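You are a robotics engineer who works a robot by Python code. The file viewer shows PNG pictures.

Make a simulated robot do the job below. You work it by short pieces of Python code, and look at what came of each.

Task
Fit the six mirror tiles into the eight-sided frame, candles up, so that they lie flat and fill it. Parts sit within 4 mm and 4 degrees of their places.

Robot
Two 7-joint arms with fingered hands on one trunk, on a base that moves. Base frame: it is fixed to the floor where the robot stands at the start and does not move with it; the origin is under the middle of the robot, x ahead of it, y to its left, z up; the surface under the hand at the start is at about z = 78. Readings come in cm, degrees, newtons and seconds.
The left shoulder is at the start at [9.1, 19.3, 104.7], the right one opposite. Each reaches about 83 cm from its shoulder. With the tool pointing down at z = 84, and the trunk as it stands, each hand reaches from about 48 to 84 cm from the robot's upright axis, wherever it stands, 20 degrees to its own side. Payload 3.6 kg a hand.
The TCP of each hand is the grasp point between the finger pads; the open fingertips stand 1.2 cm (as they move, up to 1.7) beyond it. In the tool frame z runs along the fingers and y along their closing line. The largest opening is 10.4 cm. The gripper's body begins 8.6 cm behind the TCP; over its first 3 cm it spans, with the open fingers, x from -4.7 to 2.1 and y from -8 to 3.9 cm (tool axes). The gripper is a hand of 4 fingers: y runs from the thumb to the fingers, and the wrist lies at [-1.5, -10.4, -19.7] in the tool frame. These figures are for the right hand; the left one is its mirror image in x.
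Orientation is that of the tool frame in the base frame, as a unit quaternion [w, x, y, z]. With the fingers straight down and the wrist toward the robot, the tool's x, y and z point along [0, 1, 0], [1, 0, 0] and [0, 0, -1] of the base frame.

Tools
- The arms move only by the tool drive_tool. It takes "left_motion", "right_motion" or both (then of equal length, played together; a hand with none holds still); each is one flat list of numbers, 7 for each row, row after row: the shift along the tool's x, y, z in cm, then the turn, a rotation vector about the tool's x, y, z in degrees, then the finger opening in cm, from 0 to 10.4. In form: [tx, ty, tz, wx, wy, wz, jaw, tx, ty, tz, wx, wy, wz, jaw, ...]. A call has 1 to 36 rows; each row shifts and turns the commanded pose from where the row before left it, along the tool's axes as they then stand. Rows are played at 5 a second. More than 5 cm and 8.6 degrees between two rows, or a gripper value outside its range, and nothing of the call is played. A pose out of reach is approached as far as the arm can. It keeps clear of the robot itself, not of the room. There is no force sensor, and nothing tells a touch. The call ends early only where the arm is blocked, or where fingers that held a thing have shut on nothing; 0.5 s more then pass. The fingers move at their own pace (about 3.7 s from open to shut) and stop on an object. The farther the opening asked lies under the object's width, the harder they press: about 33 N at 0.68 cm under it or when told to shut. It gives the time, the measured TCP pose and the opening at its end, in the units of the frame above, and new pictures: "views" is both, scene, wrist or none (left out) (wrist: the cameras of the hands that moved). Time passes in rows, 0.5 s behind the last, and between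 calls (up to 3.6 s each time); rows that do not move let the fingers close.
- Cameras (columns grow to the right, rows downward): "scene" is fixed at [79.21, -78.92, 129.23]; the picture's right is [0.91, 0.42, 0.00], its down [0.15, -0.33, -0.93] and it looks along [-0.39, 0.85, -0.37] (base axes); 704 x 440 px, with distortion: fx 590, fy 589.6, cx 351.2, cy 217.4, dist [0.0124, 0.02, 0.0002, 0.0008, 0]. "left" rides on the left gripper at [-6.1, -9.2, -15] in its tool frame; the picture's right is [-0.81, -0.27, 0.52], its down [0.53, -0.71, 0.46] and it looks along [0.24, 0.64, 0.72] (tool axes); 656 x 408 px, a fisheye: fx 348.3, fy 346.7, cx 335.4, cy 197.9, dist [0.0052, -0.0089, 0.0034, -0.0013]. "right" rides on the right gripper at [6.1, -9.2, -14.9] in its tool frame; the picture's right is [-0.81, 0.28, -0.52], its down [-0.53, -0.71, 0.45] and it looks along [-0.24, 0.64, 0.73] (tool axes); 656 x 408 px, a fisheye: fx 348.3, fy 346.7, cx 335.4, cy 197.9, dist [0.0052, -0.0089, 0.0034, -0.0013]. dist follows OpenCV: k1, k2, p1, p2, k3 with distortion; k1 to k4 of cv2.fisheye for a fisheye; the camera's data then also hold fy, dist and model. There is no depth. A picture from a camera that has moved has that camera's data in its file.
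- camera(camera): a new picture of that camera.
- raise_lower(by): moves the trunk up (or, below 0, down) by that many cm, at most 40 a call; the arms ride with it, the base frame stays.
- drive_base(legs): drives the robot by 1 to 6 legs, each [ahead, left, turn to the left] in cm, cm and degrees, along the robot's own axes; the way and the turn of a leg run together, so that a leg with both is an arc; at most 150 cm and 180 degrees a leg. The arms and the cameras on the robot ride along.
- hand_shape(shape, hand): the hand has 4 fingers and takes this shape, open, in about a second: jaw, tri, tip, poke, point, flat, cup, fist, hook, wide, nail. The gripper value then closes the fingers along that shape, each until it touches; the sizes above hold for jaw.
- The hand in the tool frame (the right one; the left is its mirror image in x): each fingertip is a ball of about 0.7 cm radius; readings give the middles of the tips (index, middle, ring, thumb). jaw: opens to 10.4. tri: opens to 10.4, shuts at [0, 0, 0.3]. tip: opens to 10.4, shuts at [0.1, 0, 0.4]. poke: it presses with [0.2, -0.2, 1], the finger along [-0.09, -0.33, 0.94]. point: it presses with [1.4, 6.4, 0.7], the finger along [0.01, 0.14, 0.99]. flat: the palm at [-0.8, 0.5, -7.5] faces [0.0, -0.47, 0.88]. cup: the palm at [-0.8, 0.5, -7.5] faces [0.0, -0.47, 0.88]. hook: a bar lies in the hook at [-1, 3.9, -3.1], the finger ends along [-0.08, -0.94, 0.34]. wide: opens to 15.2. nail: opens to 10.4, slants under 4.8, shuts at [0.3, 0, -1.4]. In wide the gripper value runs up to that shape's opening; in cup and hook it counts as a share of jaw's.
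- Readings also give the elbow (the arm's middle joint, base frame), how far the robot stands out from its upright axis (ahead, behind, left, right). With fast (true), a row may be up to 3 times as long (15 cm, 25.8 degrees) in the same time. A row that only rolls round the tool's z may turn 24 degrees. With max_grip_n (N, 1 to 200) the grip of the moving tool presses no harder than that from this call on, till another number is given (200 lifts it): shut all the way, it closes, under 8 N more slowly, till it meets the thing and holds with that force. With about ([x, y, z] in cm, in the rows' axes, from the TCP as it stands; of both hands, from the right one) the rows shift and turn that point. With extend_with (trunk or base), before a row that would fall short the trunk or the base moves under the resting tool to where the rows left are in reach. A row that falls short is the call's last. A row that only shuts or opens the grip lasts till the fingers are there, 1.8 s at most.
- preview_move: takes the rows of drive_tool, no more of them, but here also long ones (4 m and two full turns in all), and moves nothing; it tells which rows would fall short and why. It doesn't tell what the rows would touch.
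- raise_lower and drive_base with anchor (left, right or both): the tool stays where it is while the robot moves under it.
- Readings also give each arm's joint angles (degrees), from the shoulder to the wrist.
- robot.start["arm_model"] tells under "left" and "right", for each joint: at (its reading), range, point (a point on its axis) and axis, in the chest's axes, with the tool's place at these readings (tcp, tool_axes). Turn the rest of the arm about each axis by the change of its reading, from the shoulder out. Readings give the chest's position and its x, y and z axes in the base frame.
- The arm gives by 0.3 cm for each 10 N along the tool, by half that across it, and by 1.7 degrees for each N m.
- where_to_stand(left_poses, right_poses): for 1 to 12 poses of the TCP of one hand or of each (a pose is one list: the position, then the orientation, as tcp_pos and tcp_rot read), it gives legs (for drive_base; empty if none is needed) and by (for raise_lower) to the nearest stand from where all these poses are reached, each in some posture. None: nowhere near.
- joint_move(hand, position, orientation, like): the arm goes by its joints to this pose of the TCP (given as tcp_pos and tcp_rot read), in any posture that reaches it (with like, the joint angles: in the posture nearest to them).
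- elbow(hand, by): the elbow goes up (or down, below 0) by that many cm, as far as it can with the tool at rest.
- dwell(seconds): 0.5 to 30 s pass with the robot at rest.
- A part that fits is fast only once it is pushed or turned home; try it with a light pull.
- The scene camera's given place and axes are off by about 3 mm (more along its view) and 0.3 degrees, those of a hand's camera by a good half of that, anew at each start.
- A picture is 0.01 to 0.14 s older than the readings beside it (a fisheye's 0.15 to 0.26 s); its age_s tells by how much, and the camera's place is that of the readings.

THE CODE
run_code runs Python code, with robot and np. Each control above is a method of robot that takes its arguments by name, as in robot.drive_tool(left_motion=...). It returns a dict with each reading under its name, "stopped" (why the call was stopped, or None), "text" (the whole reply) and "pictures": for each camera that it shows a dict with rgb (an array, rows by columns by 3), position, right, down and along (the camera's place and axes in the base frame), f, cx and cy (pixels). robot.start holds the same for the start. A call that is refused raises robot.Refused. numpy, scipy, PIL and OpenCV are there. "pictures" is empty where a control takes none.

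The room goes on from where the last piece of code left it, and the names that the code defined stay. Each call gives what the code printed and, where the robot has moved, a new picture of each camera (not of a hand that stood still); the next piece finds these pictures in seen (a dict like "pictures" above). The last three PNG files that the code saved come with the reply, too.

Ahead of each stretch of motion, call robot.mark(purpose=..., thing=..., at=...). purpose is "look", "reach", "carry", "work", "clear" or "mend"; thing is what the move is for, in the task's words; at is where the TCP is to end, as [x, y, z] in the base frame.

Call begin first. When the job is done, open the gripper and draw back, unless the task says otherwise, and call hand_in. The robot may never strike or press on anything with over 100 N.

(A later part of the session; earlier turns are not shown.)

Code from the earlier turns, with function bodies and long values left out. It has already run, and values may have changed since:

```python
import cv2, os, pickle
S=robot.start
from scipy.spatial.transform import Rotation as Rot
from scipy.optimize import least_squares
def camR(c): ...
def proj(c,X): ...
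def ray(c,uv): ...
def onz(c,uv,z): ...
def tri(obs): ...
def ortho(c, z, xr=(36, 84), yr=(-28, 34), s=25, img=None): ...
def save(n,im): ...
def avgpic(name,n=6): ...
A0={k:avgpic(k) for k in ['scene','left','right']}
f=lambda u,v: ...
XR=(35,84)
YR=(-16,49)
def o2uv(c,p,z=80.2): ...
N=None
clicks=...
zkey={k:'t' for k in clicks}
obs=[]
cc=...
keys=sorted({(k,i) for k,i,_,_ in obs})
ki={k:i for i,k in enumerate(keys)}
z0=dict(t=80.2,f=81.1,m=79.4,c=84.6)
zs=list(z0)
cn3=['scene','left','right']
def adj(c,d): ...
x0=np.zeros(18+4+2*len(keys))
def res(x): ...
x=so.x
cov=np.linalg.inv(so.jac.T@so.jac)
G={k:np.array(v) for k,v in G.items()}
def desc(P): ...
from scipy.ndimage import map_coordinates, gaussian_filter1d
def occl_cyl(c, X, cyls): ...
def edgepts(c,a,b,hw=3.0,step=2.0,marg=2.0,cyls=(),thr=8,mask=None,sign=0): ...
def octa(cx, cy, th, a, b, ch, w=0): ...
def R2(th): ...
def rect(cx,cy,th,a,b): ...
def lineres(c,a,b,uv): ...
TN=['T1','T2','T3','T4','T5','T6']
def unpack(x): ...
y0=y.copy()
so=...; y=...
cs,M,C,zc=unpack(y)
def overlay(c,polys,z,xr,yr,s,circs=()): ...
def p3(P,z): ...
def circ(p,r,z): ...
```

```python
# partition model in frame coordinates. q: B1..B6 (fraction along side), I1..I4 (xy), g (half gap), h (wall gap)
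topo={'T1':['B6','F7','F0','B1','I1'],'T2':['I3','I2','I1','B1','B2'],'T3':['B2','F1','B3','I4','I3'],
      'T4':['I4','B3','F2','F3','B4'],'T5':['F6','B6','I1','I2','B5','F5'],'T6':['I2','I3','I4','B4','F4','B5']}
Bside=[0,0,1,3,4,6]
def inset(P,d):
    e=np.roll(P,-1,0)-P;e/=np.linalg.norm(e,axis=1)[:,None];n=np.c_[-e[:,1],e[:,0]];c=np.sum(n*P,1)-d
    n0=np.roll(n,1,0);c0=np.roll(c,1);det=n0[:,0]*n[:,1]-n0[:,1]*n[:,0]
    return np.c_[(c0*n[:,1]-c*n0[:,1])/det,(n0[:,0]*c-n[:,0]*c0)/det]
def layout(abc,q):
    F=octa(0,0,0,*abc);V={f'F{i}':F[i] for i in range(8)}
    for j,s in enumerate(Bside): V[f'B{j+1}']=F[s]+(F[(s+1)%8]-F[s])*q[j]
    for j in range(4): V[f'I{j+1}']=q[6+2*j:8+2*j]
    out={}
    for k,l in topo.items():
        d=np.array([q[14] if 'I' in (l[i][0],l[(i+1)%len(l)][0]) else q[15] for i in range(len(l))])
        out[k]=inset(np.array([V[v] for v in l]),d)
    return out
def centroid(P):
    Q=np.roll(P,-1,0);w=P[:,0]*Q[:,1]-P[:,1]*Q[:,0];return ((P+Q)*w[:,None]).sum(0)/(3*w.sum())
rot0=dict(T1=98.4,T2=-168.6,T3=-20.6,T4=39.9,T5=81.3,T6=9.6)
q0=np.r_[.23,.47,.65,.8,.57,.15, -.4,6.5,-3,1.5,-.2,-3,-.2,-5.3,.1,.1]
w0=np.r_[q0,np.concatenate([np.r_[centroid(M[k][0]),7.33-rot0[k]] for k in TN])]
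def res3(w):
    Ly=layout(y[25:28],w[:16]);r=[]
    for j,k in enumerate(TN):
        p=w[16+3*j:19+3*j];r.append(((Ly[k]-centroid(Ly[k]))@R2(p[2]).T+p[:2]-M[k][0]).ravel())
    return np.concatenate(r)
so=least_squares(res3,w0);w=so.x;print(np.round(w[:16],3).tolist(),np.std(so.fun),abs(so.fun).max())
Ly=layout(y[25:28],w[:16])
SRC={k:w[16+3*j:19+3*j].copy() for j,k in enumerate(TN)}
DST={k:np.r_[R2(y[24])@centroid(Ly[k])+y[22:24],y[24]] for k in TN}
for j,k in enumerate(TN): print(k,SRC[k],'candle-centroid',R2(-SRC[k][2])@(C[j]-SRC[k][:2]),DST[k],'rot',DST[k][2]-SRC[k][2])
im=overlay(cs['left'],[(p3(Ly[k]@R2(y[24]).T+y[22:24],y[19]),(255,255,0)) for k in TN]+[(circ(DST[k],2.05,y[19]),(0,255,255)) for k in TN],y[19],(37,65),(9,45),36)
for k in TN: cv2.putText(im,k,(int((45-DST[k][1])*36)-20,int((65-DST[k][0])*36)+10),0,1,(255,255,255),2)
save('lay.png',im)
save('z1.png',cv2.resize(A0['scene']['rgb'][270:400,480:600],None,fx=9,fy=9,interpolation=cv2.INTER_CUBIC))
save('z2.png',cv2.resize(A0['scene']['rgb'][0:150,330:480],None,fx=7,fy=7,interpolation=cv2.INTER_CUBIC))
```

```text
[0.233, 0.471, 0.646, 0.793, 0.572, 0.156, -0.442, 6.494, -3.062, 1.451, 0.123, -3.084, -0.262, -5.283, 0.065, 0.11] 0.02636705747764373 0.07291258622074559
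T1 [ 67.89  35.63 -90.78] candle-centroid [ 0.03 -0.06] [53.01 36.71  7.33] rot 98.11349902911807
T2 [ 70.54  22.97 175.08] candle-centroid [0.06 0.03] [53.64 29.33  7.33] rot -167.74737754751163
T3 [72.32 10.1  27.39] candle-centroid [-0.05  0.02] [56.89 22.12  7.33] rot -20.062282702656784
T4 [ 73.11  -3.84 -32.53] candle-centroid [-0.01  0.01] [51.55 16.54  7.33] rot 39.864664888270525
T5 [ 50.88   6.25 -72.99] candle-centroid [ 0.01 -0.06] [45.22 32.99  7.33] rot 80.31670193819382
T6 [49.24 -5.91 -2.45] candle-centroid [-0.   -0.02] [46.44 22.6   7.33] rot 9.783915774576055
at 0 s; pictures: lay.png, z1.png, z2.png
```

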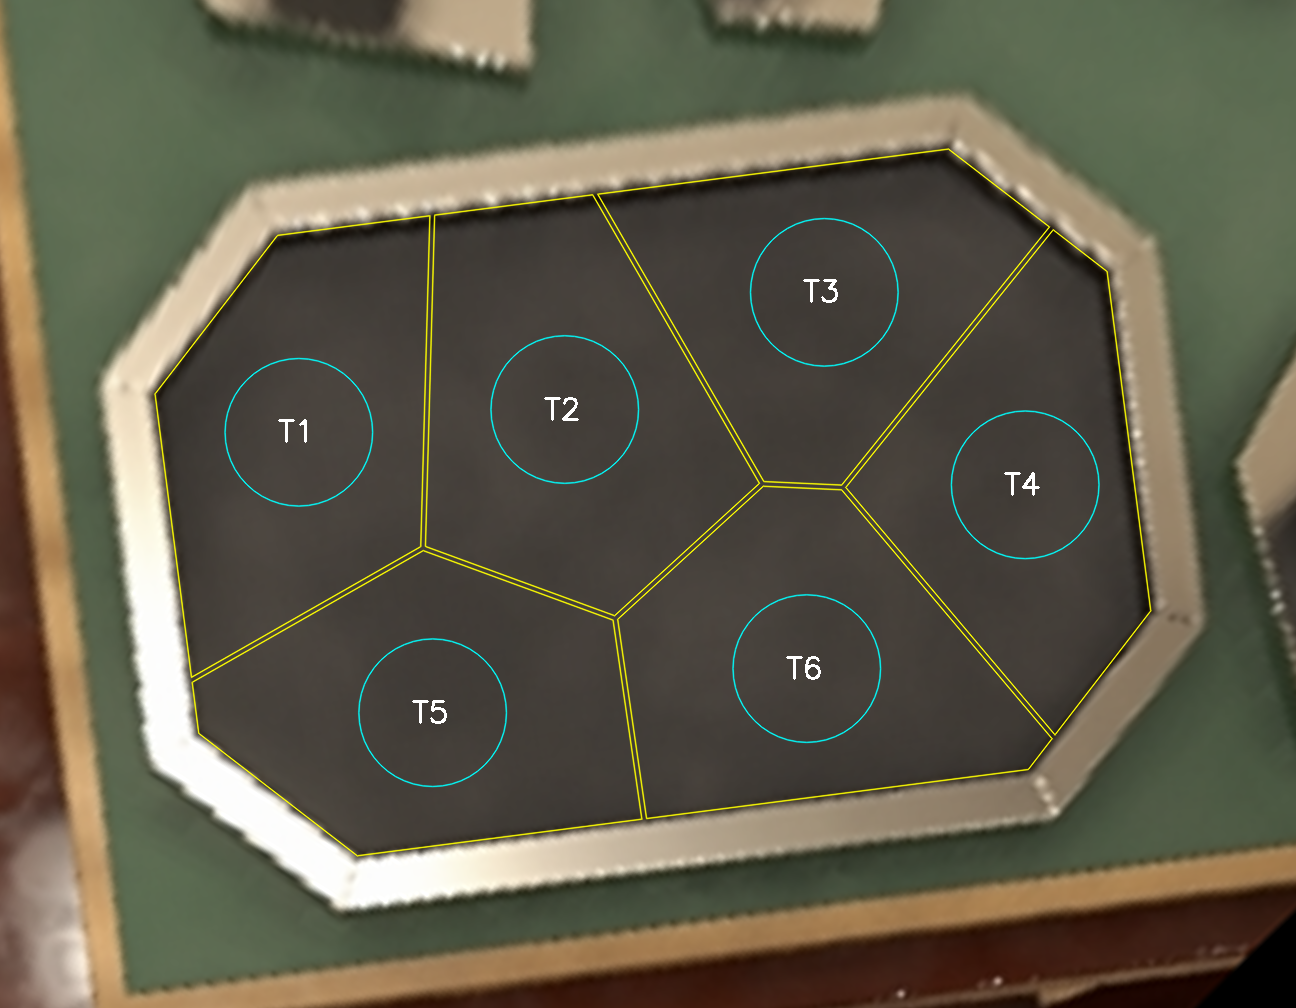

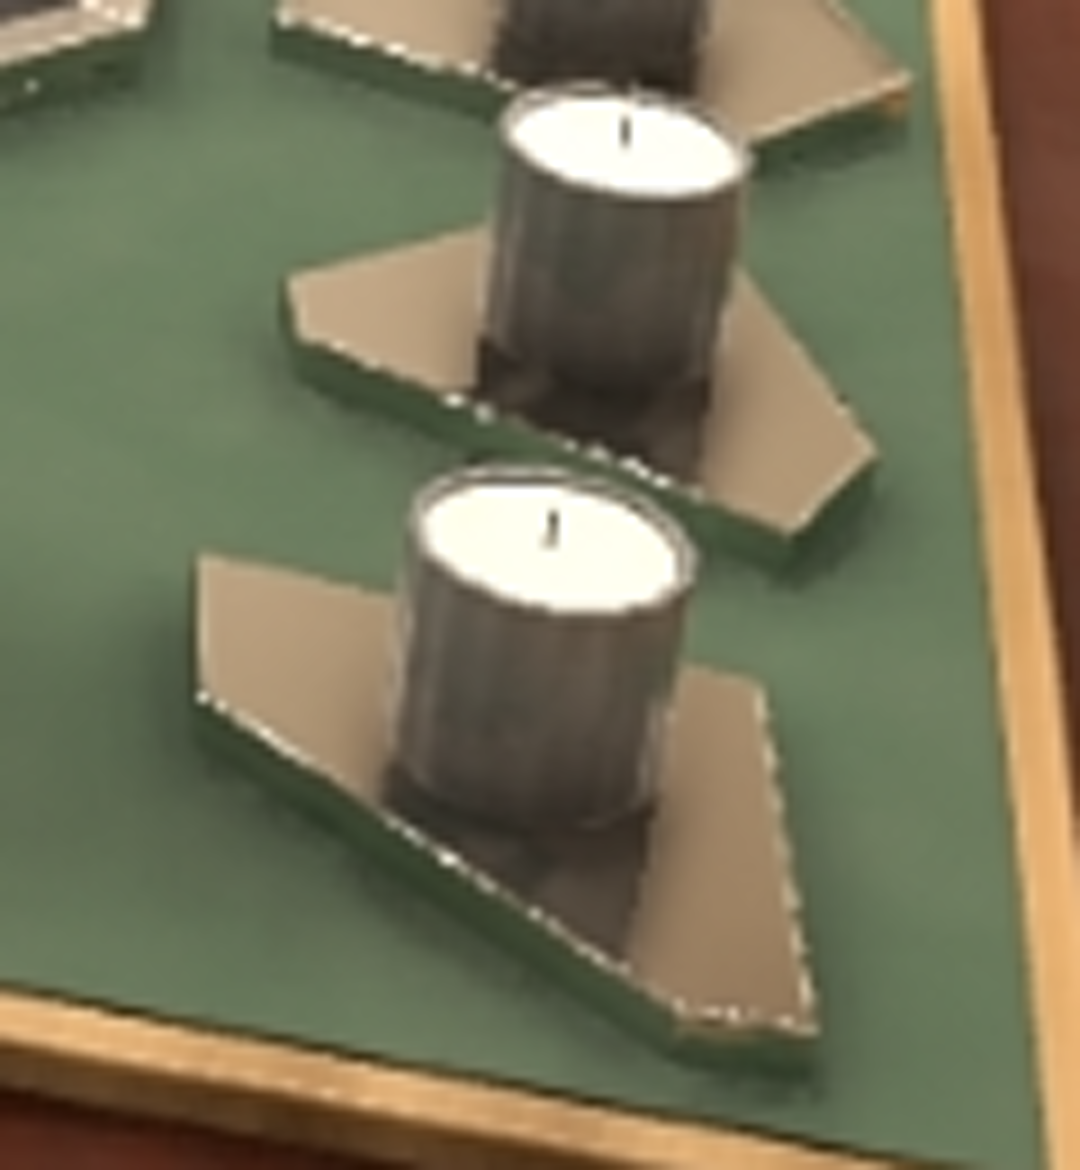

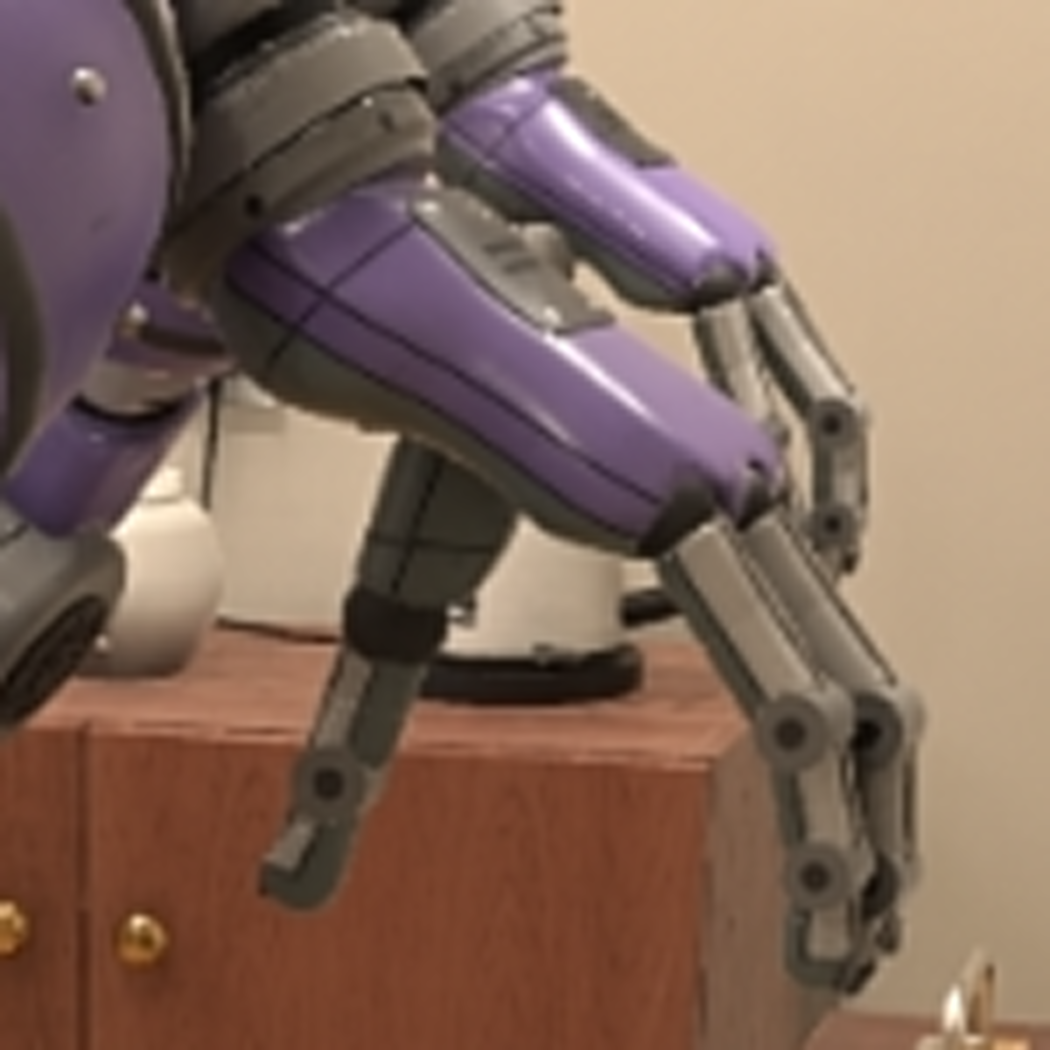

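```python
R0=np.array([[0,1,0],[1,0,0],[0,0,-1.]]).T
def Ry(psi): return Rot.from_euler('z',psi,degrees=True).as_matrix()@R0
def q2R(q): return Rot.from_quat([q[1],q[2],q[3],q[0]]).as_matrix()
def R2q(R): q=Rot.from_matrix(R).as_quat(); return [q[3],q[0],q[1],q[2]]
AM=S['arm_model'];CH=np.array(S['chest axes']).T;CP=np.array(S['chest position'])
def fk(h,q,pts=False):
    m=AM[h];R=np.eye(3);t=np.zeros(3);Ps=[]
    for i in range(7):
        p=np.array(m['point'][i]);Ps.append(CH@(R@p+t)+CP)
        Ri=cv2.Rodrigues(np.array(m['axis'][i])*np.radians(q[i]-m['at'][i]))[0]
        t=R@(p-Ri@p)+t;R=R@Ri
    o=(CH@(R@m['tcp']+t)+CP,CH@R@np.array(m['tool_axes']).T)
    return o+(np.array(Ps),) if pts else o
for h in AM: print(fk(h,AM[h]['at'],True))
def ik(h,p,R,q0,wm=0.002):
    rg=np.array(AM[h]['range']);mid=rg.mean(1);hf=(rg[:,1]-rg[:,0])/2
    def r(q):
        P,Q=fk(h,q);return np.r_[P-p,cv2.Rodrigues(Q@R.T)[0].ravel()*30,((q-mid)/hf)**3*0.1]
    s=least_squares(r,np.clip(q0,rg[:,0]+.1,rg[:,1]-.1),bounds=(rg[:,0],rg[:,1]),max_nfev=60)
    return s.x,np.linalg.norm(s.fun[:6])
def rows_between(poses,jaws):
    o=[]
    for (p0,Ra),(p1,Rb),j in zip(poses[:-1],poses[1:],jaws):
        o+=list(Ra.T@(np.array(p1)-p0))+list(np.degrees(Rot.from_matrix(Ra.T@Rb).as_rotvec()))+[j]
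    return [float(v) for v in o]
def prev(h,wps,start=None):
    st=start or (np.array(S[h+'_tcp_pos']),q2R(S[h+'_tcp_rot']))
    ps=[st]+[(np.array(w[:3],float),Ry(w[3])) for w in wps]
    r=robot.preview_move(**{h+'_motion':rows_between(ps,[6]*len(wps))});return r
ROT={k:DST[k][2]-SRC[k][2] for k in TN}
def seq(l):
    o=[]
    for k,psi in l:
        a=SRC[k];b=DST[k];pb=psi+ROT[k]
        o+=[(a[0],a[1],89,psi),(a[0],a[1],83,psi),(a[0],a[1],87,psi),((a[0]+b[0])/2,(a[1]+b[1])/2,89,(psi+pb)/2),(b[0],b[1],87,pb),(b[0],b[1],83.3,pb),(b[0],b[1],89,pb)]
    return o
print(prev('right',seq([('T5',-15),('T6',25),('T4',10),('T3',25)]))['text'])
print(prev('left',seq([('T2',55),('T1',-50)]))['text'])
for h in AM:
    sh=fk(h,AM[h]['at'],True)[2][1];sx=-1.5 if h=='right' else 1.5
    for k in TN:
        print(h,k,'src',[(psi,int(np.linalg.norm(np.r_[SRC[k][:2],83]+Ry(psi)@[sx,-10.4,-19.7]-sh))) for psi in range(-90,91,30)])
```

```text
(array([ 37.6 ,  43.4 , 110.18]), array([[ 0.,  1., -0.],
       [ 1., -0.,  0.],
       [ 0., -0., -1.]]), array([[  9.19,  12.5 , 104.72],
       [  9.19,  19.3 , 104.72],
       [  9.19,  28.66, 104.58],
       [ 10.86,  50.53, 106.66],
       [ 16.43,  50.63, 114.56],
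       [ 27.16,  44.91, 129.9 ],
       [ 30.47,  44.91, 125.51]]))
(array([ 51.95,  -0.75, 110.11]), array([[-0.,  1.,  0.],
       [ 1.,  0., -0.],
       [-0.,  0., -1.]]), array([[  9.19, -12.42, 104.72],
       [  9.19, -19.22, 104.72],
       [ 17.73, -22.15, 107.17],
       [ 38.06, -26.55, 114.47],
       [ 40.98, -19.2 , 120.02],
       [ 41.48,  -2.25, 129.83],
       [ 44.8 ,  -2.25, 125.44]]))
every row is in reach
right fingertips at the last pose, as now bent (base frame): [[62.6, 23.3, 88.6], [62.8, 21.6, 88.5], [63.0, 19.9, 88.9], [51.0, 21.7, 88.7]]
left hand would fall short: row 1, 2, 3, 4 (row 1: joint 2 at its end (1 is at the shoulder); short by 3.5 cm and 4.0 degrees; another posture of the arm reaches the last pose; with extend_with the robot looks for a place from which the rows are in reach)
left fingertips at the last pose, as now bent (base frame): [[57.5, 40.7, 88.7], [56.3, 41.9, 88.6], [55.1, 43.1, 89.0], [49.2, 32.3, 88.8]]
left T1 src [(-90, 65), (-60, 60), (-30, 55), (0, 51), (30, 50), (60, 52), (90, 57)]
left T2 src [(-90, 64), (-60, 59), (-30, 54), (0, 51), (30, 51), (60, 55), (90, 60)]
left T3 src [(-90, 64), (-60, 59), (-30, 54), (0, 53), (30, 54), (60, 59), (90, 64)]
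left T4 src [(-90, 66), (-60, 61), (-30, 58), (0, 57), (30, 60), (60, 65), (90, 70)]
left T5 src [(-90, 43), (-60, 37), (-30, 34), (0, 33), (30, 36), (60, 41), (90, 46)]
left T6 src [(-90, 44), (-60, 39), (-30, 36), (0, 38), (30, 42), (60, 47), (90, 52)]
right T1 src [(-90, 86), (-60, 81), (-30, 76), (0, 71), (30, 69), (60, 70), (90, 74)]
right T2 src [(-90, 79), (-60, 74), (-30, 69), (0, 65), (30, 64), (60, 66), (90, 70)]
right T3 src [(-90, 73), (-60, 68), (-30, 62), (0, 59), (30, 59), (60, 62), (90, 67)]
right T4 src [(-90, 67), (-60, 62), (-30, 57), (0, 55), (30, 56), (60, 60), (90, 65)]
right T5 src [(-90, 53), (-60, 48), (-30, 43), (0, 39), (30, 38), (60, 40), (90, 45)]
right T6 src [(-90, 45), (-60, 39), (-30, 34), (0, 31), (30, 32), (60, 36), (90, 41)]
at 0 s; pictures: scene
```

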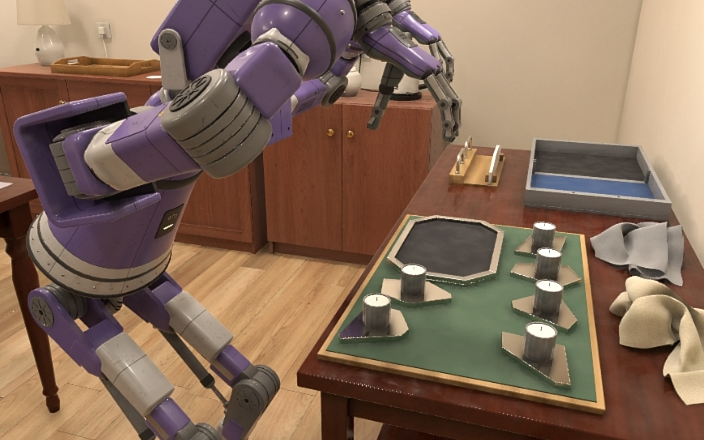

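```python
for l in ([('T1',-40),('T2',55)],[('T1',-20),('T2',55)],[('T1',-20),('T2',40)],[('T2',40),('T1',-30)],[('T2',25),('T1',-30)],[('T1',-30),('T2',70)]):
    print(l,prev('left',seq(l))['text'].split('\n')[0])
for h,l in (('left',[('T1',-30),('T2',50)]),('right',[('T5',-15),('T6',25),('T4',10),('T3',25)])):
    q=np.array(AM[h]['at'])
    for wp in seq(l):
        q,e=ik(h,np.array(wp[:3]),Ry(wp[3]),q);print(h,np.array(wp),q.round(),round(e,2),fk(h,q,True)[2][3].round())
```

```text
[('T1', -40), ('T2', 55)] every row is in reach
[('T1', -20), ('T2', 55)] left hand would fall short: row 8, 9, 10, 11 (row 8: joint 2 at its end (1 is at the shoulder); short by 4.6 cm and 5.0 degrees; another posture of the arm reaches the last pose; with extend_with the robot looks for a place from which the rows are in reach)
[('T1', -20), ('T2', 40)] left hand would fall short: row 8, 9, 10 (row 8: joint 2 at its end (1 is at the shoulder); short by 1.5 cm and 3.0 degrees; another posture of the arm reaches the last pose; with extend_with the robot looks for a place from which the rows are in reach)
[('T2', 40), ('T1', -30)] left hand would fall short: row 1, 2, 3 (row 1: joint 2 at its end (1 is at the shoulder); short by 1.1 cm and 1.0 degrees; another posture of the arm reaches the last pose; with extend_with the robot looks for a place from which the rows are in reach)
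[('T2', 25), ('T1', -30)] every row is in reach
[('T1', -30), ('T2', 70)] every row is in reach
left [ 67.89  35.63  89.   -30.  ] [-40. 129.  70.  57. 121. -55. -32.] 0.0 [ 31.  42. 109.]
left [ 67.89  35.63  83.   -30.  ] [-45. 129.  67.  58. 124. -47. -35.] 0.0 [ 31.  42. 107.]
left [ 67.89  35.63  87.   -30.  ] [-42. 129.  69.  58. 122. -52. -32.] 0.0 [ 31.  42. 109.]
left [60.45 36.17 89.   19.06] [-13. 121.  41.  98.  76. -54.  62.] 0.0 [ 24.  45. 115.]
left [53.01 36.71 87.   68.11] [ -9. 129.  33. 109.  76. -81. 119.] 0.0 [ 26.  43. 118.]
left [53.01 36.71 83.3  68.11] [-15. 129.  33. 109.  72. -78. 123.] 0.0 [ 27.  43. 116.]
left [53.01 36.71 89.   68.11] [ -8. 128.  36. 109.  77. -83. 116.] 0.0 [ 25.  43. 118.]
left [70.54 22.97 89.   50.  ] [-50. 147.  90.  73.  55. -91.  89.] 2.03 [ 37.  34. 107.]
left [70.54 22.97 83.   50.  ] [-57. 147.  90.  73.  51. -87.  92.] 1.96 [ 37.  34. 104.]
left [70.54 22.97 87.   50.  ] [-52. 147.  90.  74.  54. -89.  90.] 1.96 [ 37.  34. 106.]
left [ 62.09  26.15  89.   -33.87] [-30. 124.  62.  88. 109. -46.  -9.] 0.0 [ 27.  44. 112.]
left [  53.64   29.33   87.   -117.75] [ -40.  131.   68.   64.  139.  -94. -106.] 0.0 [ 31.  41. 109.]
left [  53.64   29.33   83.3  -117.75] [ -44.  131.   66.   64.  139.  -91. -109.] 0.0 [ 31.  41. 108.]
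left [  53.64   29.33   89.   -117.75] [ -38.  131.   68.   64.  139.  -96. -105.] 0.0 [ 31.  41. 110.]
right [ 50.88   6.25  89.   -15.  ] [ 143.    9. -100.  105. -110.   92.  -69.] 0.0 [ 39. -21. 114.]
right [ 50.88   6.25  83.   -15.  ] [ 138.    7. -106.  105. -116.   88.  -64.] 0.0 [ 40. -20. 110.]
right [ 50.88   6.25  87.   -15.  ] [ 141.    8. -102.  105. -112.   91.  -67.] 0.0 [ 40. -21. 112.]
right [48.05 19.62 89.   25.16] [ 136.   -2.  -92.   95. -116.   76. -103.] 0.0 [ 40. -15. 110.]
right [45.22 32.99 87.   65.32] [ 129.  -20.  -90.   66. -101.   56. -154.] 0.0 [ 37.  -6. 107.]
right [45.22 32.99 83.3  65.32] [ 125.  -20.  -93.   66. -105.   53. -153.] 0.0 [ 37.  -6. 104.]
right [45.22 32.99 89.   65.32] [ 131.  -20.  -89.   65.  -99.   57. -155.] 0.0 [ 37.  -6. 108.]
right [49.24 -5.91 89.   25.  ] [ 128.   46.  -85.  126. -115.   74. -121.] 0.0 [ 33. -40. 106.]
right [49.24 -5.91 83.   25.  ] [ 120.   46.  -88.  127. -126.   71. -119.] 0.0 [ 33. -40. 103.]
right [49.24 -5.91 87.   25.  ] [ 125.   46.  -85.  127. -119.   74. -120.] 0.0 [ 33. -40. 105.]
right [47.84  8.34 89.   29.89] [ 129.   20.  -86.  115. -119.   78. -112.] 0.0 [ 39. -27. 107.]
right [46.44 22.6  87.   34.78] [ 132.   -5.  -92.   93. -118.   71. -110.] 0.0 [ 40. -13. 108.]
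right [46.44 22.6  83.3  34.78] [ 130.   -6.  -97.   93. -122.   68. -107.] 0.0 [ 40. -13. 107.]
right [46.44 22.6  89.   34.78] [ 134.   -5.  -91.   93. -115.   72. -111.] 0.0 [ 40. -14. 109.]
right [73.11 -3.84 89.   10.  ] [ 130.   15.  -90.   58. -109.   63. -143.] 0.0 [ 40. -25. 107.]
right [73.11 -3.84 83.   10.  ] [ 125.   15.  -94.   58. -111.   57. -139.] 0.0 [ 40. -25. 104.]
right [73.11 -3.84 87.   10.  ] [ 129.   15.  -92.   58. -109.   60. -141.] 0.0 [ 40. -25. 106.]
right [62.33  6.35 89.   29.93] [ 130.   17.  -89.   83. -109.   63. -138.] 0.0 [ 40. -25. 107.]
right [51.55 16.54 87.   49.86] [ 130.    8.  -91.   93. -110.   60. -139.] 0.0 [ 40. -21. 107.]
right [51.55 16.54 83.3  49.86] [ 126.    8.  -94.   93. -114.   57. -137.] 0.0 [ 40. -21. 105.]
right [51.55 16.54 89.   49.86] [ 131.    8.  -89.   93. -108.   62. -140.] 0.0 [ 40. -21. 108.]
right [72.32 10.1  89.   25.  ] [ 129.   -8.  -89.   32.  -99.   58. -162.] 0.0 [ 40. -12. 107.]
right [72.32 10.1  83.   25.  ] [ 124.   -8.  -92.   33. -101.   52. -160.] 0.0 [ 40. -12. 104.]
right [72.32 10.1  87.   25.  ] [ 128.   -8.  -90.   33. -100.   56. -161.] 0.0 [ 40. -12. 106.]
right [64.61 16.11 89.   14.97] [ 132.   -7.  -93.   57. -112.   67. -125.] 0.0 [ 40. -13. 108.]
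right [56.89 22.12 87.    4.94] [ 133.  -16.  -95.   64. -117.   78. -101.] 0.0 [ 38.  -8. 108.]
right [56.89 22.12 83.3   4.94] [ 128.  -16.  -97.   64. -121.   76.  -99.] 0.0 [ 38.  -8. 106.]
right [56.89 22.12 89.    4.94] [ 135.  -16.  -94.   63. -115.   79. -102.] 0.0 [ 38.  -8. 109.]
at 0 s; pictures: scene
```

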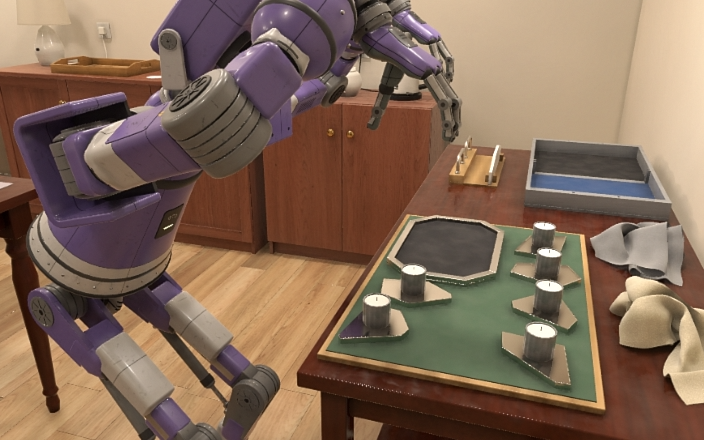

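```python
from scipy.spatial.transform import Slerp
ST=dict(S);LOG=[]
def upd(r,h=None):
    ST.update({k:v for k,v in r.items() if k!='pictures'});LOG.append({k:v for k,v in r.items() if k!='pictures'})
    if r['stopped']: print('STOPPED',r['stopped'],r['text'])
    for hh in ([h] if h else []):
        R=q2R(r[hh+'_tcp_rot']);print(hh,r[hh+'_tcp_pos'],'yaw %.2f'%yawof(R),'tilt',np.degrees(R[:2,2]),'w',r[hh+'_width'],r[hh+'_fingertips'],r[hh+'_joint angles'],'chest',r['chest position'],'t',r['clock'])
def yawof(R): return np.degrees(np.arctan2(R[1,1]-R[0,0],R[0,1]+R[1,0]))
def cur(h): return np.array(ST[h+'_tcp_pos'],float),q2R(ST[h+'_tcp_rot'])
def path(h,wps,v=3.5,wv=7.5,rad=3.0,n=None,Rend=None):
    """wps: (x,y,z,yaw); corners rounded, eased ends"""
    p0,Ra=cur(h);W=np.array([np.r_[p0,yawof(Ra)]]+[list(w) for w in wps],float)
    pts=[W[0]]
    for i in range(1,len(W)-1):
        a,b,c=W[i-1:i+2];la=np.linalg.norm((a-b)[:3]);lc=np.linalg.norm((c-b)[:3])
        A=b+(a-b)*min(.5,rad/la);Cc=b+(c-b)*min(.5,rad/lc)
        for t in np.linspace(0,1,12): pts.append((1-t)**2*A+2*t*(1-t)*b+t*t*Cc)
    pts=np.array(pts+[W[-1]]);d=np.diff(pts,axis=0)
    s=np.r_[0,np.cumsum(np.maximum(np.linalg.norm(d[:,:3],axis=1)/v,abs(d[:,3])/wv)+1e-9)]
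    n=n or int(np.ceil(s[-1]+2))
    k=np.arange(n);vel=np.minimum(1,np.minimum((k+1)/3,(n-k)/3));u=np.cumsum(vel)/vel.sum()*s[-1]
    Q=np.stack([np.interp(u,s,pts[:,j]) for j in range(4)],1)
    e0=Rot.from_matrix(Ry(W[0,3]).T@Ra).as_rotvec()
    e1=np.zeros(3) if Rend is None else Rot.from_matrix(Ry(W[-1,3]).T@Rend).as_rotvec()
    return [(p0,Ra)]+[(q[:3],Ry(q[3])@Rot.from_rotvec(e0+(e1-e0)*uu/s[-1]).as_matrix()) for q,uu in zip(Q,u)]
def go(h,wps,jaw,grip=None,**kw):
    ps=path(h,wps,**kw);n=len(ps)-1
    jaws=[jaw]*n if np.isscalar(jaw) else list(np.linspace(jaw[0],jaw[1],n+1)[1:])
    a={h+'_motion':rows_between(ps,jaws)}
    t=robot.preview_move(**a)['text']
    if not t.startswith('every row'): print(t);raise RuntimeError('preview')
    if grip: a['max_grip_n']=grip
    r=robot.drive_tool(**a);upd(r,h);return r
PICS={}
def snap(name,h,n=4):
    c=avgpic(h,n);c['cam']=h
    if h!='scene': c['tcp']=cur(h);c['tips']=ST[h+'_fingertips']
    PICS[name]=c;return c
robot.mark(purpose='reach',thing='candle of the first mirror tile',at=[50.9,6.5,83.0])
upd(robot.hand_shape(shape='tri',hand='right'),'right')
r=go('right',[(50.9,6.45,92,-15),(50.9,6.45,87.5,-15)],(10.4,6.2))
c=snap('h5','right')
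```

```text
right [51.92, -0.94, 110.09] yaw 0.00 tilt [0.   0.16] w 10.22 [[0.81, 5.76, 0.41], [-0.9, 5.9, 0.45], [-2.48, -0.65, -4.98], [0.0, -5.86, 0.21]] [141.5, 18.2, -61.5, 96.6, -108.8, 112.6, -110.4] chest [7.56, 0.04, 105.88] t 0.9
right [50.8, 6.48, 87.49] yaw -14.70 tilt [-0.11 -0.23] w 6.13 [[0.91, 3.83, 0.36], [-0.86, 3.8, 0.43], [-2.41, -0.67, -5.5], [0.05, -3.86, 0.29]] [136.8, 8.3, -96.6, 104.3, -115.1, 95.7, -70.2] chest [7.57, 0.04, 105.87] t 3.2
at 3 s; pictures: scene, right
```

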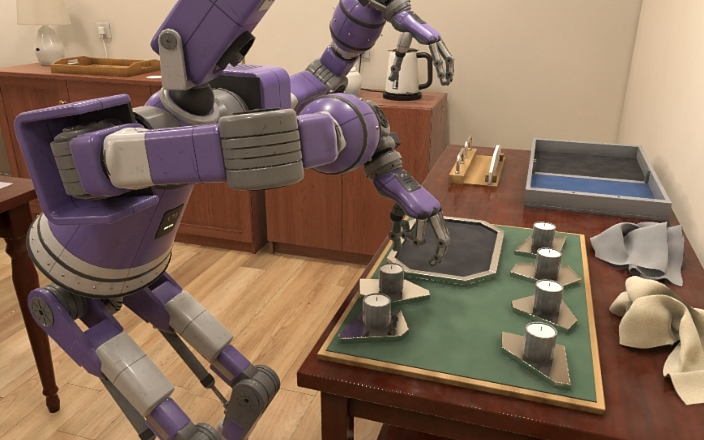

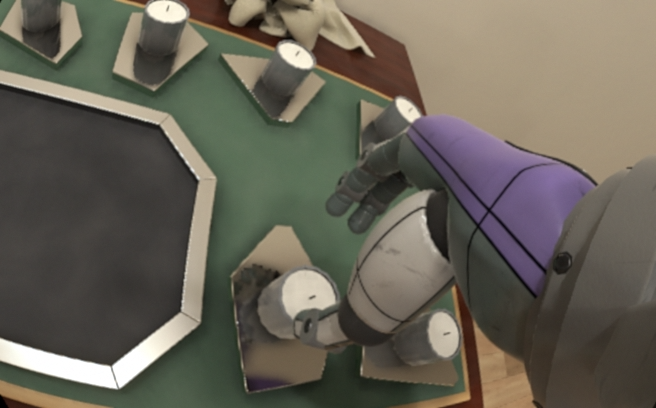

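```python
for cn in cn3: c=dict(A0[cn]);c['cam']=cn;PICS['s_'+cn]=c
PR={'he_scene':y[0:6].copy(),'he_left':y[6:12].copy(),'he_right':y[12:18].copy(),'z':np.r_[y[18:22],80.9],'fr':y[22:29].copy(),'mat':y[29:34].copy(),'q':w[:16].copy(),'bias':np.zeros(3),'rc':np.array([1.9])}
for k in TN: PR['src'+k]=SRC[k].copy();PR['dst'+k]=DST[k].copy()
PRIOR={'he_scene':(0,np.array([.3,.3,.5,.3,.3,.3])),'he_left':(0,.2),'he_right':(0,.2),'bias':(0,.3)}
STATE={};MASK={}
def polymask(polys):
    m=np.zeros((440,704),np.uint8)
    for p in polys: cv2.fillPoly(m,[np.array(p,np.int32)],1)
    return m>0
def addpic(name,state,mask=None):
    STATE[name]=dict(state);MASK[name]=mask;PR['n_'+name]=np.zeros(6)
    PRIOR['n_'+name]=(0,np.array([.04]*3+[.07]*3)*(0.05 if PICS[name]['cam']=='scene' else 1))
def camof(name,P=None):
    P=P or PR;c=PICS[name];return adj(c,P['he_'+c['cam']]+P['n_'+name])
def shapes(P=None):
    P=P or PR;Ly=layout(P['fr'][3:6],P['q']);return {k:Ly[k]-centroid(Ly[k]) for k in TN},{k:centroid(Ly[k]) for k in TN}
def tilepose(k,st,P):
    if st in('src','dst'):
        p=P[st+k];R=np.eye(3);R[:2,:2]=R2(p[2]);return np.r_[p[:2],P['z'][0 if st=='src' else 4]],R
    p=P[st];return p[:3],(Rot.from_rotvec(np.radians([p[4],p[5],0]))*Rot.from_euler('z',p[3],degrees=True)).as_matrix()
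def geom(name,P,sh):
    g={'FI':p3(octa(*P['fr'][:6]),P['z'][1]),'FO':p3(octa(*P['fr']),P['z'][1]),'MO':p3(rect(*P['mat']),P['z'][2])};cd={}
    for k,st in STATE[name].items():
        t,R=tilepose(k,st,P);g[k]=p3(sh[k],0)@R.T+t;cd[k]=(t+R[:,2]*(P['z'][3]-P['z'][0]),R)
    return g,cd
EDG={};SKIP={}
def detect(name,hw=2.5):
    c=camof(name);g,cd=geom(name,PR,shapes()[0]);E=[];ci=dict(c,right=[1,0,0],down=[0,1,0],along=[0,0,1])
    m0=np.zeros((440,704),bool) if MASK[name] is None else MASK[name]
    def hull(X,d=2):
        m=polymask([cv2.convexHull(proj(c,X).astype(np.int32))[:,0]]);return cv2.dilate(m.astype(np.uint8),np.ones((2*d+1,2*d+1)))>0
    cm={k:hull(np.r_[circ(t,2.15,t[2]+.3),circ(t,2.15,t[2]-3.95)]) for k,(t,R) in cd.items()}
    tm={k:hull(np.r_[g[k],g[k]-[0,0,.9]],3) for k,st in STATE[name].items() if st not in('src','dst')}
    for k,X in g.items():
        m=m0.copy()
        for kk in cm: m|=cm[kk]
        for kk in tm:
            if kk!=k: m|=tm[kk]
        for i in range(len(X)):
            if (k,i) in SKIP.get(name,()) or k in SKIP.get(name,()): continue
            a,b=X[i],X[(i+1)%len(X)];e=b-a;facing=np.dot([-e[1],e[0]],c['position'][:2]-a[:2])>0
            if k=='MO' and facing: continue
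            cy=[(cd[k][0][0],cd[k][0][1],cd[k][0][2]-8.2,cd[k][0][2]-4,2.3)] if k in cd else []
            uv=edgepts(c,a,b,hw=hw,cyls=cy,sign=-1 if k=='FI' else 1,thr=6,mask=m,step=2.5 if k!='MO' else 6,marg=3)
            if len(uv)>1: E.append((k,i,uv,ray(ci,uv)))
    for k,(t,R) in cd.items():
        if 'c'+k in SKIP.get(name,()): continue
        m=m0.copy()
        for kk in cm:
            if kk!=k and kk in tm: m|=cm[kk]|tm[kk]
        X=(circ([0,0],PR['rc'][0]*1.008,0)@R.T+t)[::2];o=[]
        for i in range(24):
            a,b=X[i],X[(i+1)%24];dv=(c['position']-t)[:2];dv/=np.linalg.norm(dv)
            if ((a+b)/2-t)[:2]@dv>0.35*1.9: continue
            uv=edgepts(c,a*.55+b*.45,a*.45+b*.55,hw=hw,marg=0,sign=1,thr=10,mask=m)
            if len(uv): o.append(uv.mean(0))
        if len(o)>3: E.append((k,-1,np.array(o),ray(ci,np.array(o))))
    EDG[name]=E
def picres(name,P,sh,raw=False):
    c=camof(name,P);Rc=np.array([c['right'],c['down'],c['along']]);o=c['position'];g,cd=geom(name,P,sh);r=[];b=P['bias'][cn3.index(c['cam'])]
    Nn={}
    for k,X in g.items():
        A=X-o;n=np.cross(A,np.roll(A,-1,0));Nn[k]=-(n/np.linalg.norm(n,axis=1)[:,None])@Rc.T
    for k,i,uv,v in EDG[name]:
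        if i>=0: e=v@Nn[k][i]*c['f']-(b if k!='FI' else -b)
        else:
            t,R=cd[k];vv=v@Rc@R;oo=R.T@(o-t);s=-oo[2]/vv[:,2];p=oo+vv*s[:,None];rr=np.hypot(p[:,0],p[:,1])
            tg=np.c_[-p[:,1],p[:,0],0*rr]/rr[:,None];n=np.cross(vv,tg);n/=np.linalg.norm(n,axis=1)[:,None]
            e=(rr-P['rc'][0])*abs(np.sum(n*p,1)/rr)/s*c['f']-b
        r.append(e if raw else e/(0.3 if i>=0 else .5)/np.sqrt(max(1,len(uv)/5)))
    return r if raw else np.concatenate(r)
def solve(names,free,iters=4,show=False):
    for it in range(iters):
        idx=[(k,j) for k in free for j in range(len(PR[k]))];sh=shapes()[0]
        r0={n:picres(n,PR,sh) for n in names};H=np.zeros((len(idx),)*2);gv=np.zeros(len(idx))
        J={n:np.zeros((len(r0[n]),len(idx))) for n in names}
        for a,(k,j) in enumerate(idx):
            P=dict(PR);P[k]=PR[k].copy();P[k][j]+=1e-4;s2=shapes(P)[0] if k in('q','fr') else sh
            for n in names:
                if k.startswith('n_') and k!='n_'+n: continue
                if k.startswith('he_') and k!='he_'+PICS[n]['cam']: continue
                if k[:3] in('src','dst') and STATE[n].get(k[3:])!=k[:3]: continue
                if k.startswith('f_') and k not in STATE[n].values(): continue
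                J[n][:,a]=(picres(n,P,s2)-r0[n])/1e-4
        for n in names:
            e=np.concatenate(picres(n,PR,sh,True));W=1/(1+(e/.6)**2)
            H+=J[n].T@(J[n]*W[:,None]);gv+=J[n].T@(W*r0[n])
        for a,(k,j) in enumerate(idx):
            if k in PRIOR:
                m,s=[np.broadcast_to(v,PR[k].shape)[j] for v in PRIOR[k]];H[a,a]+=1/s**2;gv[a]+=(PR[k][j]-m)/s**2
            H[a,a]+=0.3
        d=-np.linalg.solve(H,gv)
        for a,(k,j) in enumerate(idx): PR[k][j]+=d[a]
    sd=np.sqrt(np.diag(np.linalg.inv(H)))
    if show:
        for k in free:
            if show is True or k in show: print(k,PR[k],'+-',sd[[a for a,(kk,j) in enumerate(idx) if kk==k]])
        print({n:round(float(np.median(abs(np.concatenate(picres(n,PR,shapes()[0],True))))),2) for n in names})
def view(name,box=None,s=2.5,fn=None,extra=(),pts=True,lines=True):
    c=camof(name);H,W=c['rgb'].shape[:2];x0,y0,x1,y1=box or (0,0,W,H)
    im=cv2.resize(c['rgb'][y0:y1,x0:x1],None,fx=s,fy=s,interpolation=cv2.INTER_CUBIC);g,cd=geom(name,PR,shapes()[0])
    T=lambda uv:(((uv-[x0,y0]+.5)*s-.5)*16).astype(np.int32)
    dens=lambda X:np.concatenate([np.linspace(X[i],X[(i+1)%len(X)],24) for i in range(len(X))])
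    if lines:
        for k,X in g.items(): cv2.polylines(im,[T(proj(c,dens(X)))],True,(255,0,0),1,cv2.LINE_AA,4)
        for k,(t,R) in cd.items(): cv2.polylines(im,[T(proj(c,circ([0,0],PR['rc'][0],0)@R.T+t))],True,(255,0,0),1,cv2.LINE_AA,4)
    for X in extra: cv2.polylines(im,[T(proj(c,dens(X)))],True,(255,255,0),1,cv2.LINE_AA,4)
    if pts:
        for k,i,uv,v in EDG.get(name,[]):
            for p in T(uv): cv2.circle(im,tuple(int(a) for a in p),24,(0,255,255),-1,cv2.LINE_AA,4)
    save(fn or f'v_{name}.png',im)
CURS={k:'src' for k in TN}
for cn in cn3: addpic('s_'+cn,CURS)
addpic('h5',CURS,polymask([[(320,205),(360,148),(420,108),(656,140),(656,408),(520,408),(455,290),(385,352),(300,352),(288,320),(335,295),(350,240)]]))
names=list(STATE)
def allfree(names): 
    return ['he_scene','he_left','he_right','z','fr','mat','q','bias','rc']+['n_'+n for n in names]+sorted({(st+k if st in('src','dst') else st) for n in names for k,st in STATE[n].items()})
for hw in (4,2.5,2):
    for n in names: detect(n,hw if n=='h5' else 2)
    solve(names,allfree(names),3,show=hw==2)
sh=shapes()[0]
view('h5',extra=[geom('h5',PR,sh)[0][k]-[0,0,.8] for k in TN+['FI']])
```

```text
he_scene [-0.11  0.2  -0.38  0.21  0.33  0.29] +- [0.2  0.15 0.24 0.03 0.09 0.05]
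he_left [-0.02  0.32  0.29  0.13 -0.08  0.05] +- [0.14 0.14 0.14 0.09 0.09 0.1 ]
he_right [ 0.14 -0.19 -0.34  0.14  0.16  0.03] +- [0.13 0.12 0.12 0.08 0.07 0.09]
z [80.18 80.59 79.   84.41 80.9 ] +- [0.15 0.15 0.15 1.83 1.83]
fr [50.95 27.13  7.38 13.58  8.9   4.05  1.28] +- [0.12 0.13 0.11 0.03 0.02 0.01 0.01]
mat [59.42 16.14  7.42 29.42 19.46] +- [0.12 0.13 0.1  0.06 0.04]
q [ 0.23  0.47  0.64  0.78  0.57  0.15 -0.41  6.53 -3.12  1.43  0.11 -3.09 -0.24 -5.34  0.12  0.19] +- [0.   0.   0.01 0.01 0.   0.   0.02 0.03 0.03 0.02 0.02 0.03 0.02 0.03 0.01 0.02]
bias [0.19 0.2  0.34] +- [0.03 0.04 0.06]
rc [1.9] +- [1.83]
n_s_scene [-0.  0. -0.  0.  0.  0.] +- [0. 0. 0. 0. 0. 0.]
n_s_left [-0.    0.01  0.01  0.02 -0.01  0.01] +- [0.04 0.04 0.04 0.07 0.07 0.07]
n_s_right [-0.01  0.04 -0.01 -0.03  0.05 -0.01] +- [0.04 0.04 0.03 0.05 0.05 0.05]
n_h5 [ 0.01 -0.05 -0.01  0.04 -0.04  0.02] +- [0.04 0.04 0.03 0.05 0.05 0.05]
srcT1 [ 67.87  35.97 -91.03] +- [0.14 0.14 0.24]
srcT2 [ 70.55  23.24 175.39] +- [0.13 0.13 0.26]
srcT3 [72.35 10.27 27.41] +- [0.13 0.13 0.23]
srcT4 [ 73.17  -3.75 -32.61] +- [0.13 0.13 0.24]
srcT5 [ 50.76   6.32 -72.99] +- [0.12 0.12 0.2 ]
srcT6 [49.17 -5.89 -2.65] +- [0.12 0.13 0.21]
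{'s_scene': 0.12, 's_left': 0.1, 's_right': 0.09, 'h5': 0.1}
at 3 s; pictures: v_h5.png
```

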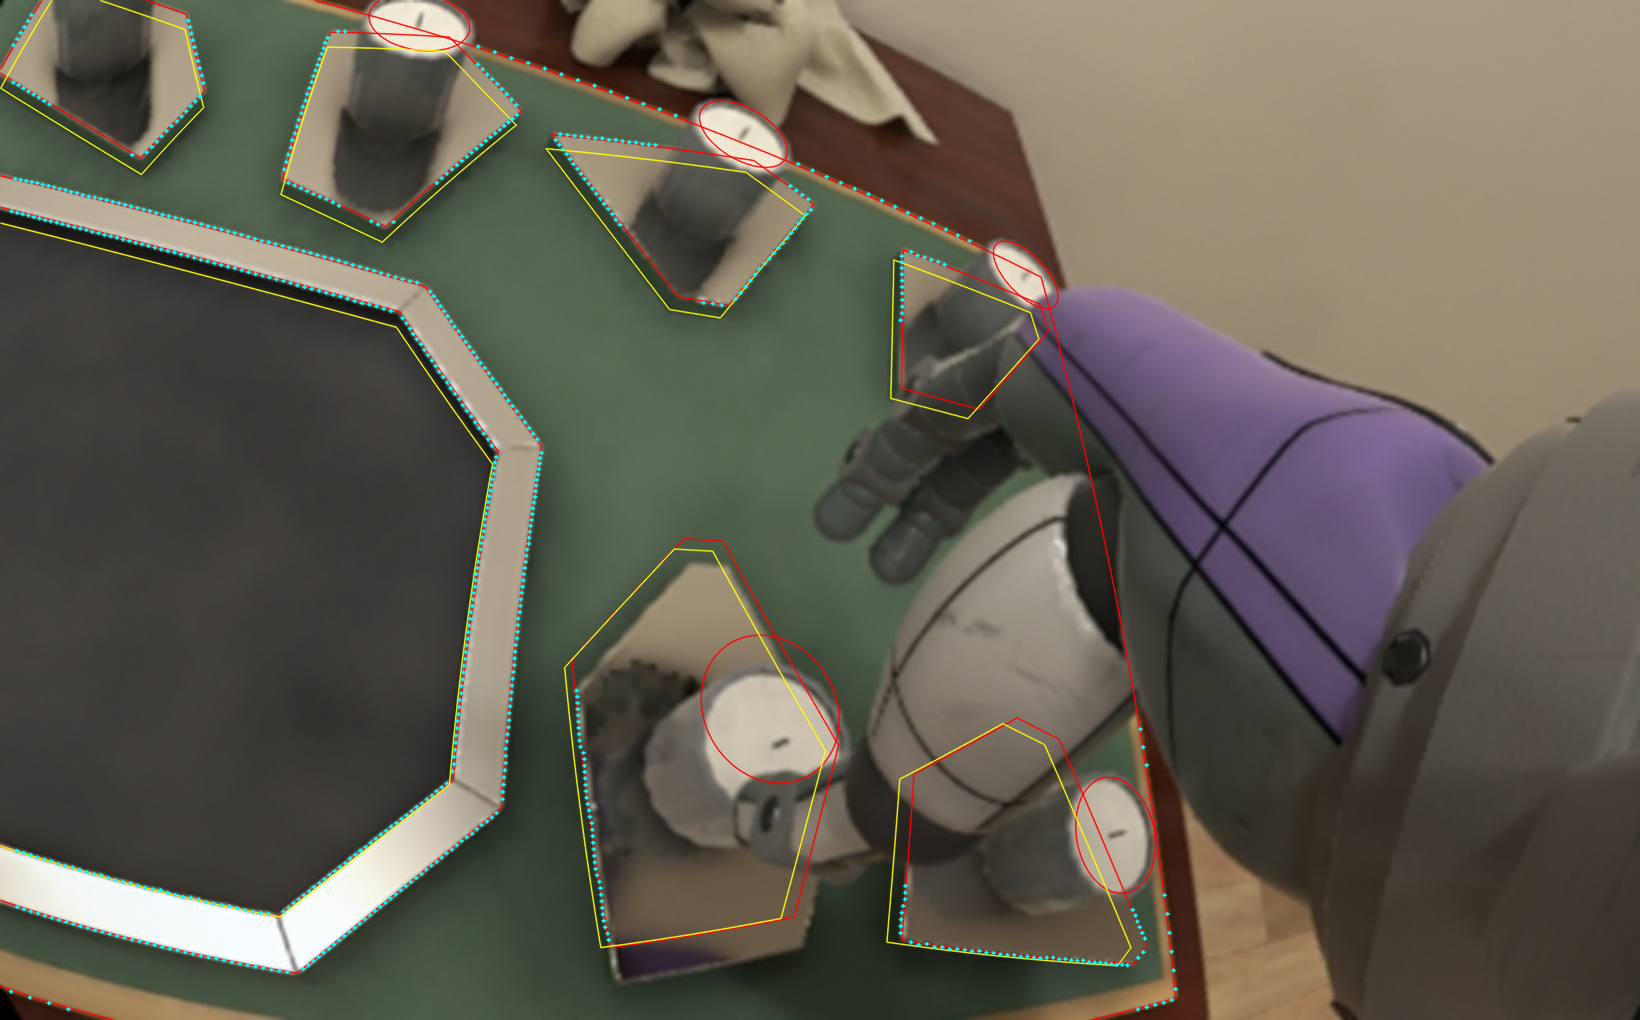

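```python
s1=avgpic('scene',4);l1=avgpic('left',4);r1=avgpic('right',2)
def zoom(im,box,s): return cv2.resize(im[box[1]:box[3],box[0]:box[2]],None,fx=s,fy=s,interpolation=cv2.INTER_CUBIC)
save('a.png',np.hstack([zoom(A0['scene']['rgb'],(320,190,480,350),5),zoom(s1['rgb'],(320,190,480,350),5)]))
save('b.png',np.hstack([zoom(A0['left']['rgb'],(520,20,656,200),5),zoom(l1['rgb'],(520,20,656,200),5)]))
save('c.png',zoom(r1['rgb'],(180,160,480,408),4))
```

```text
at 3 s; pictures: a.png, b.png, c.png
```

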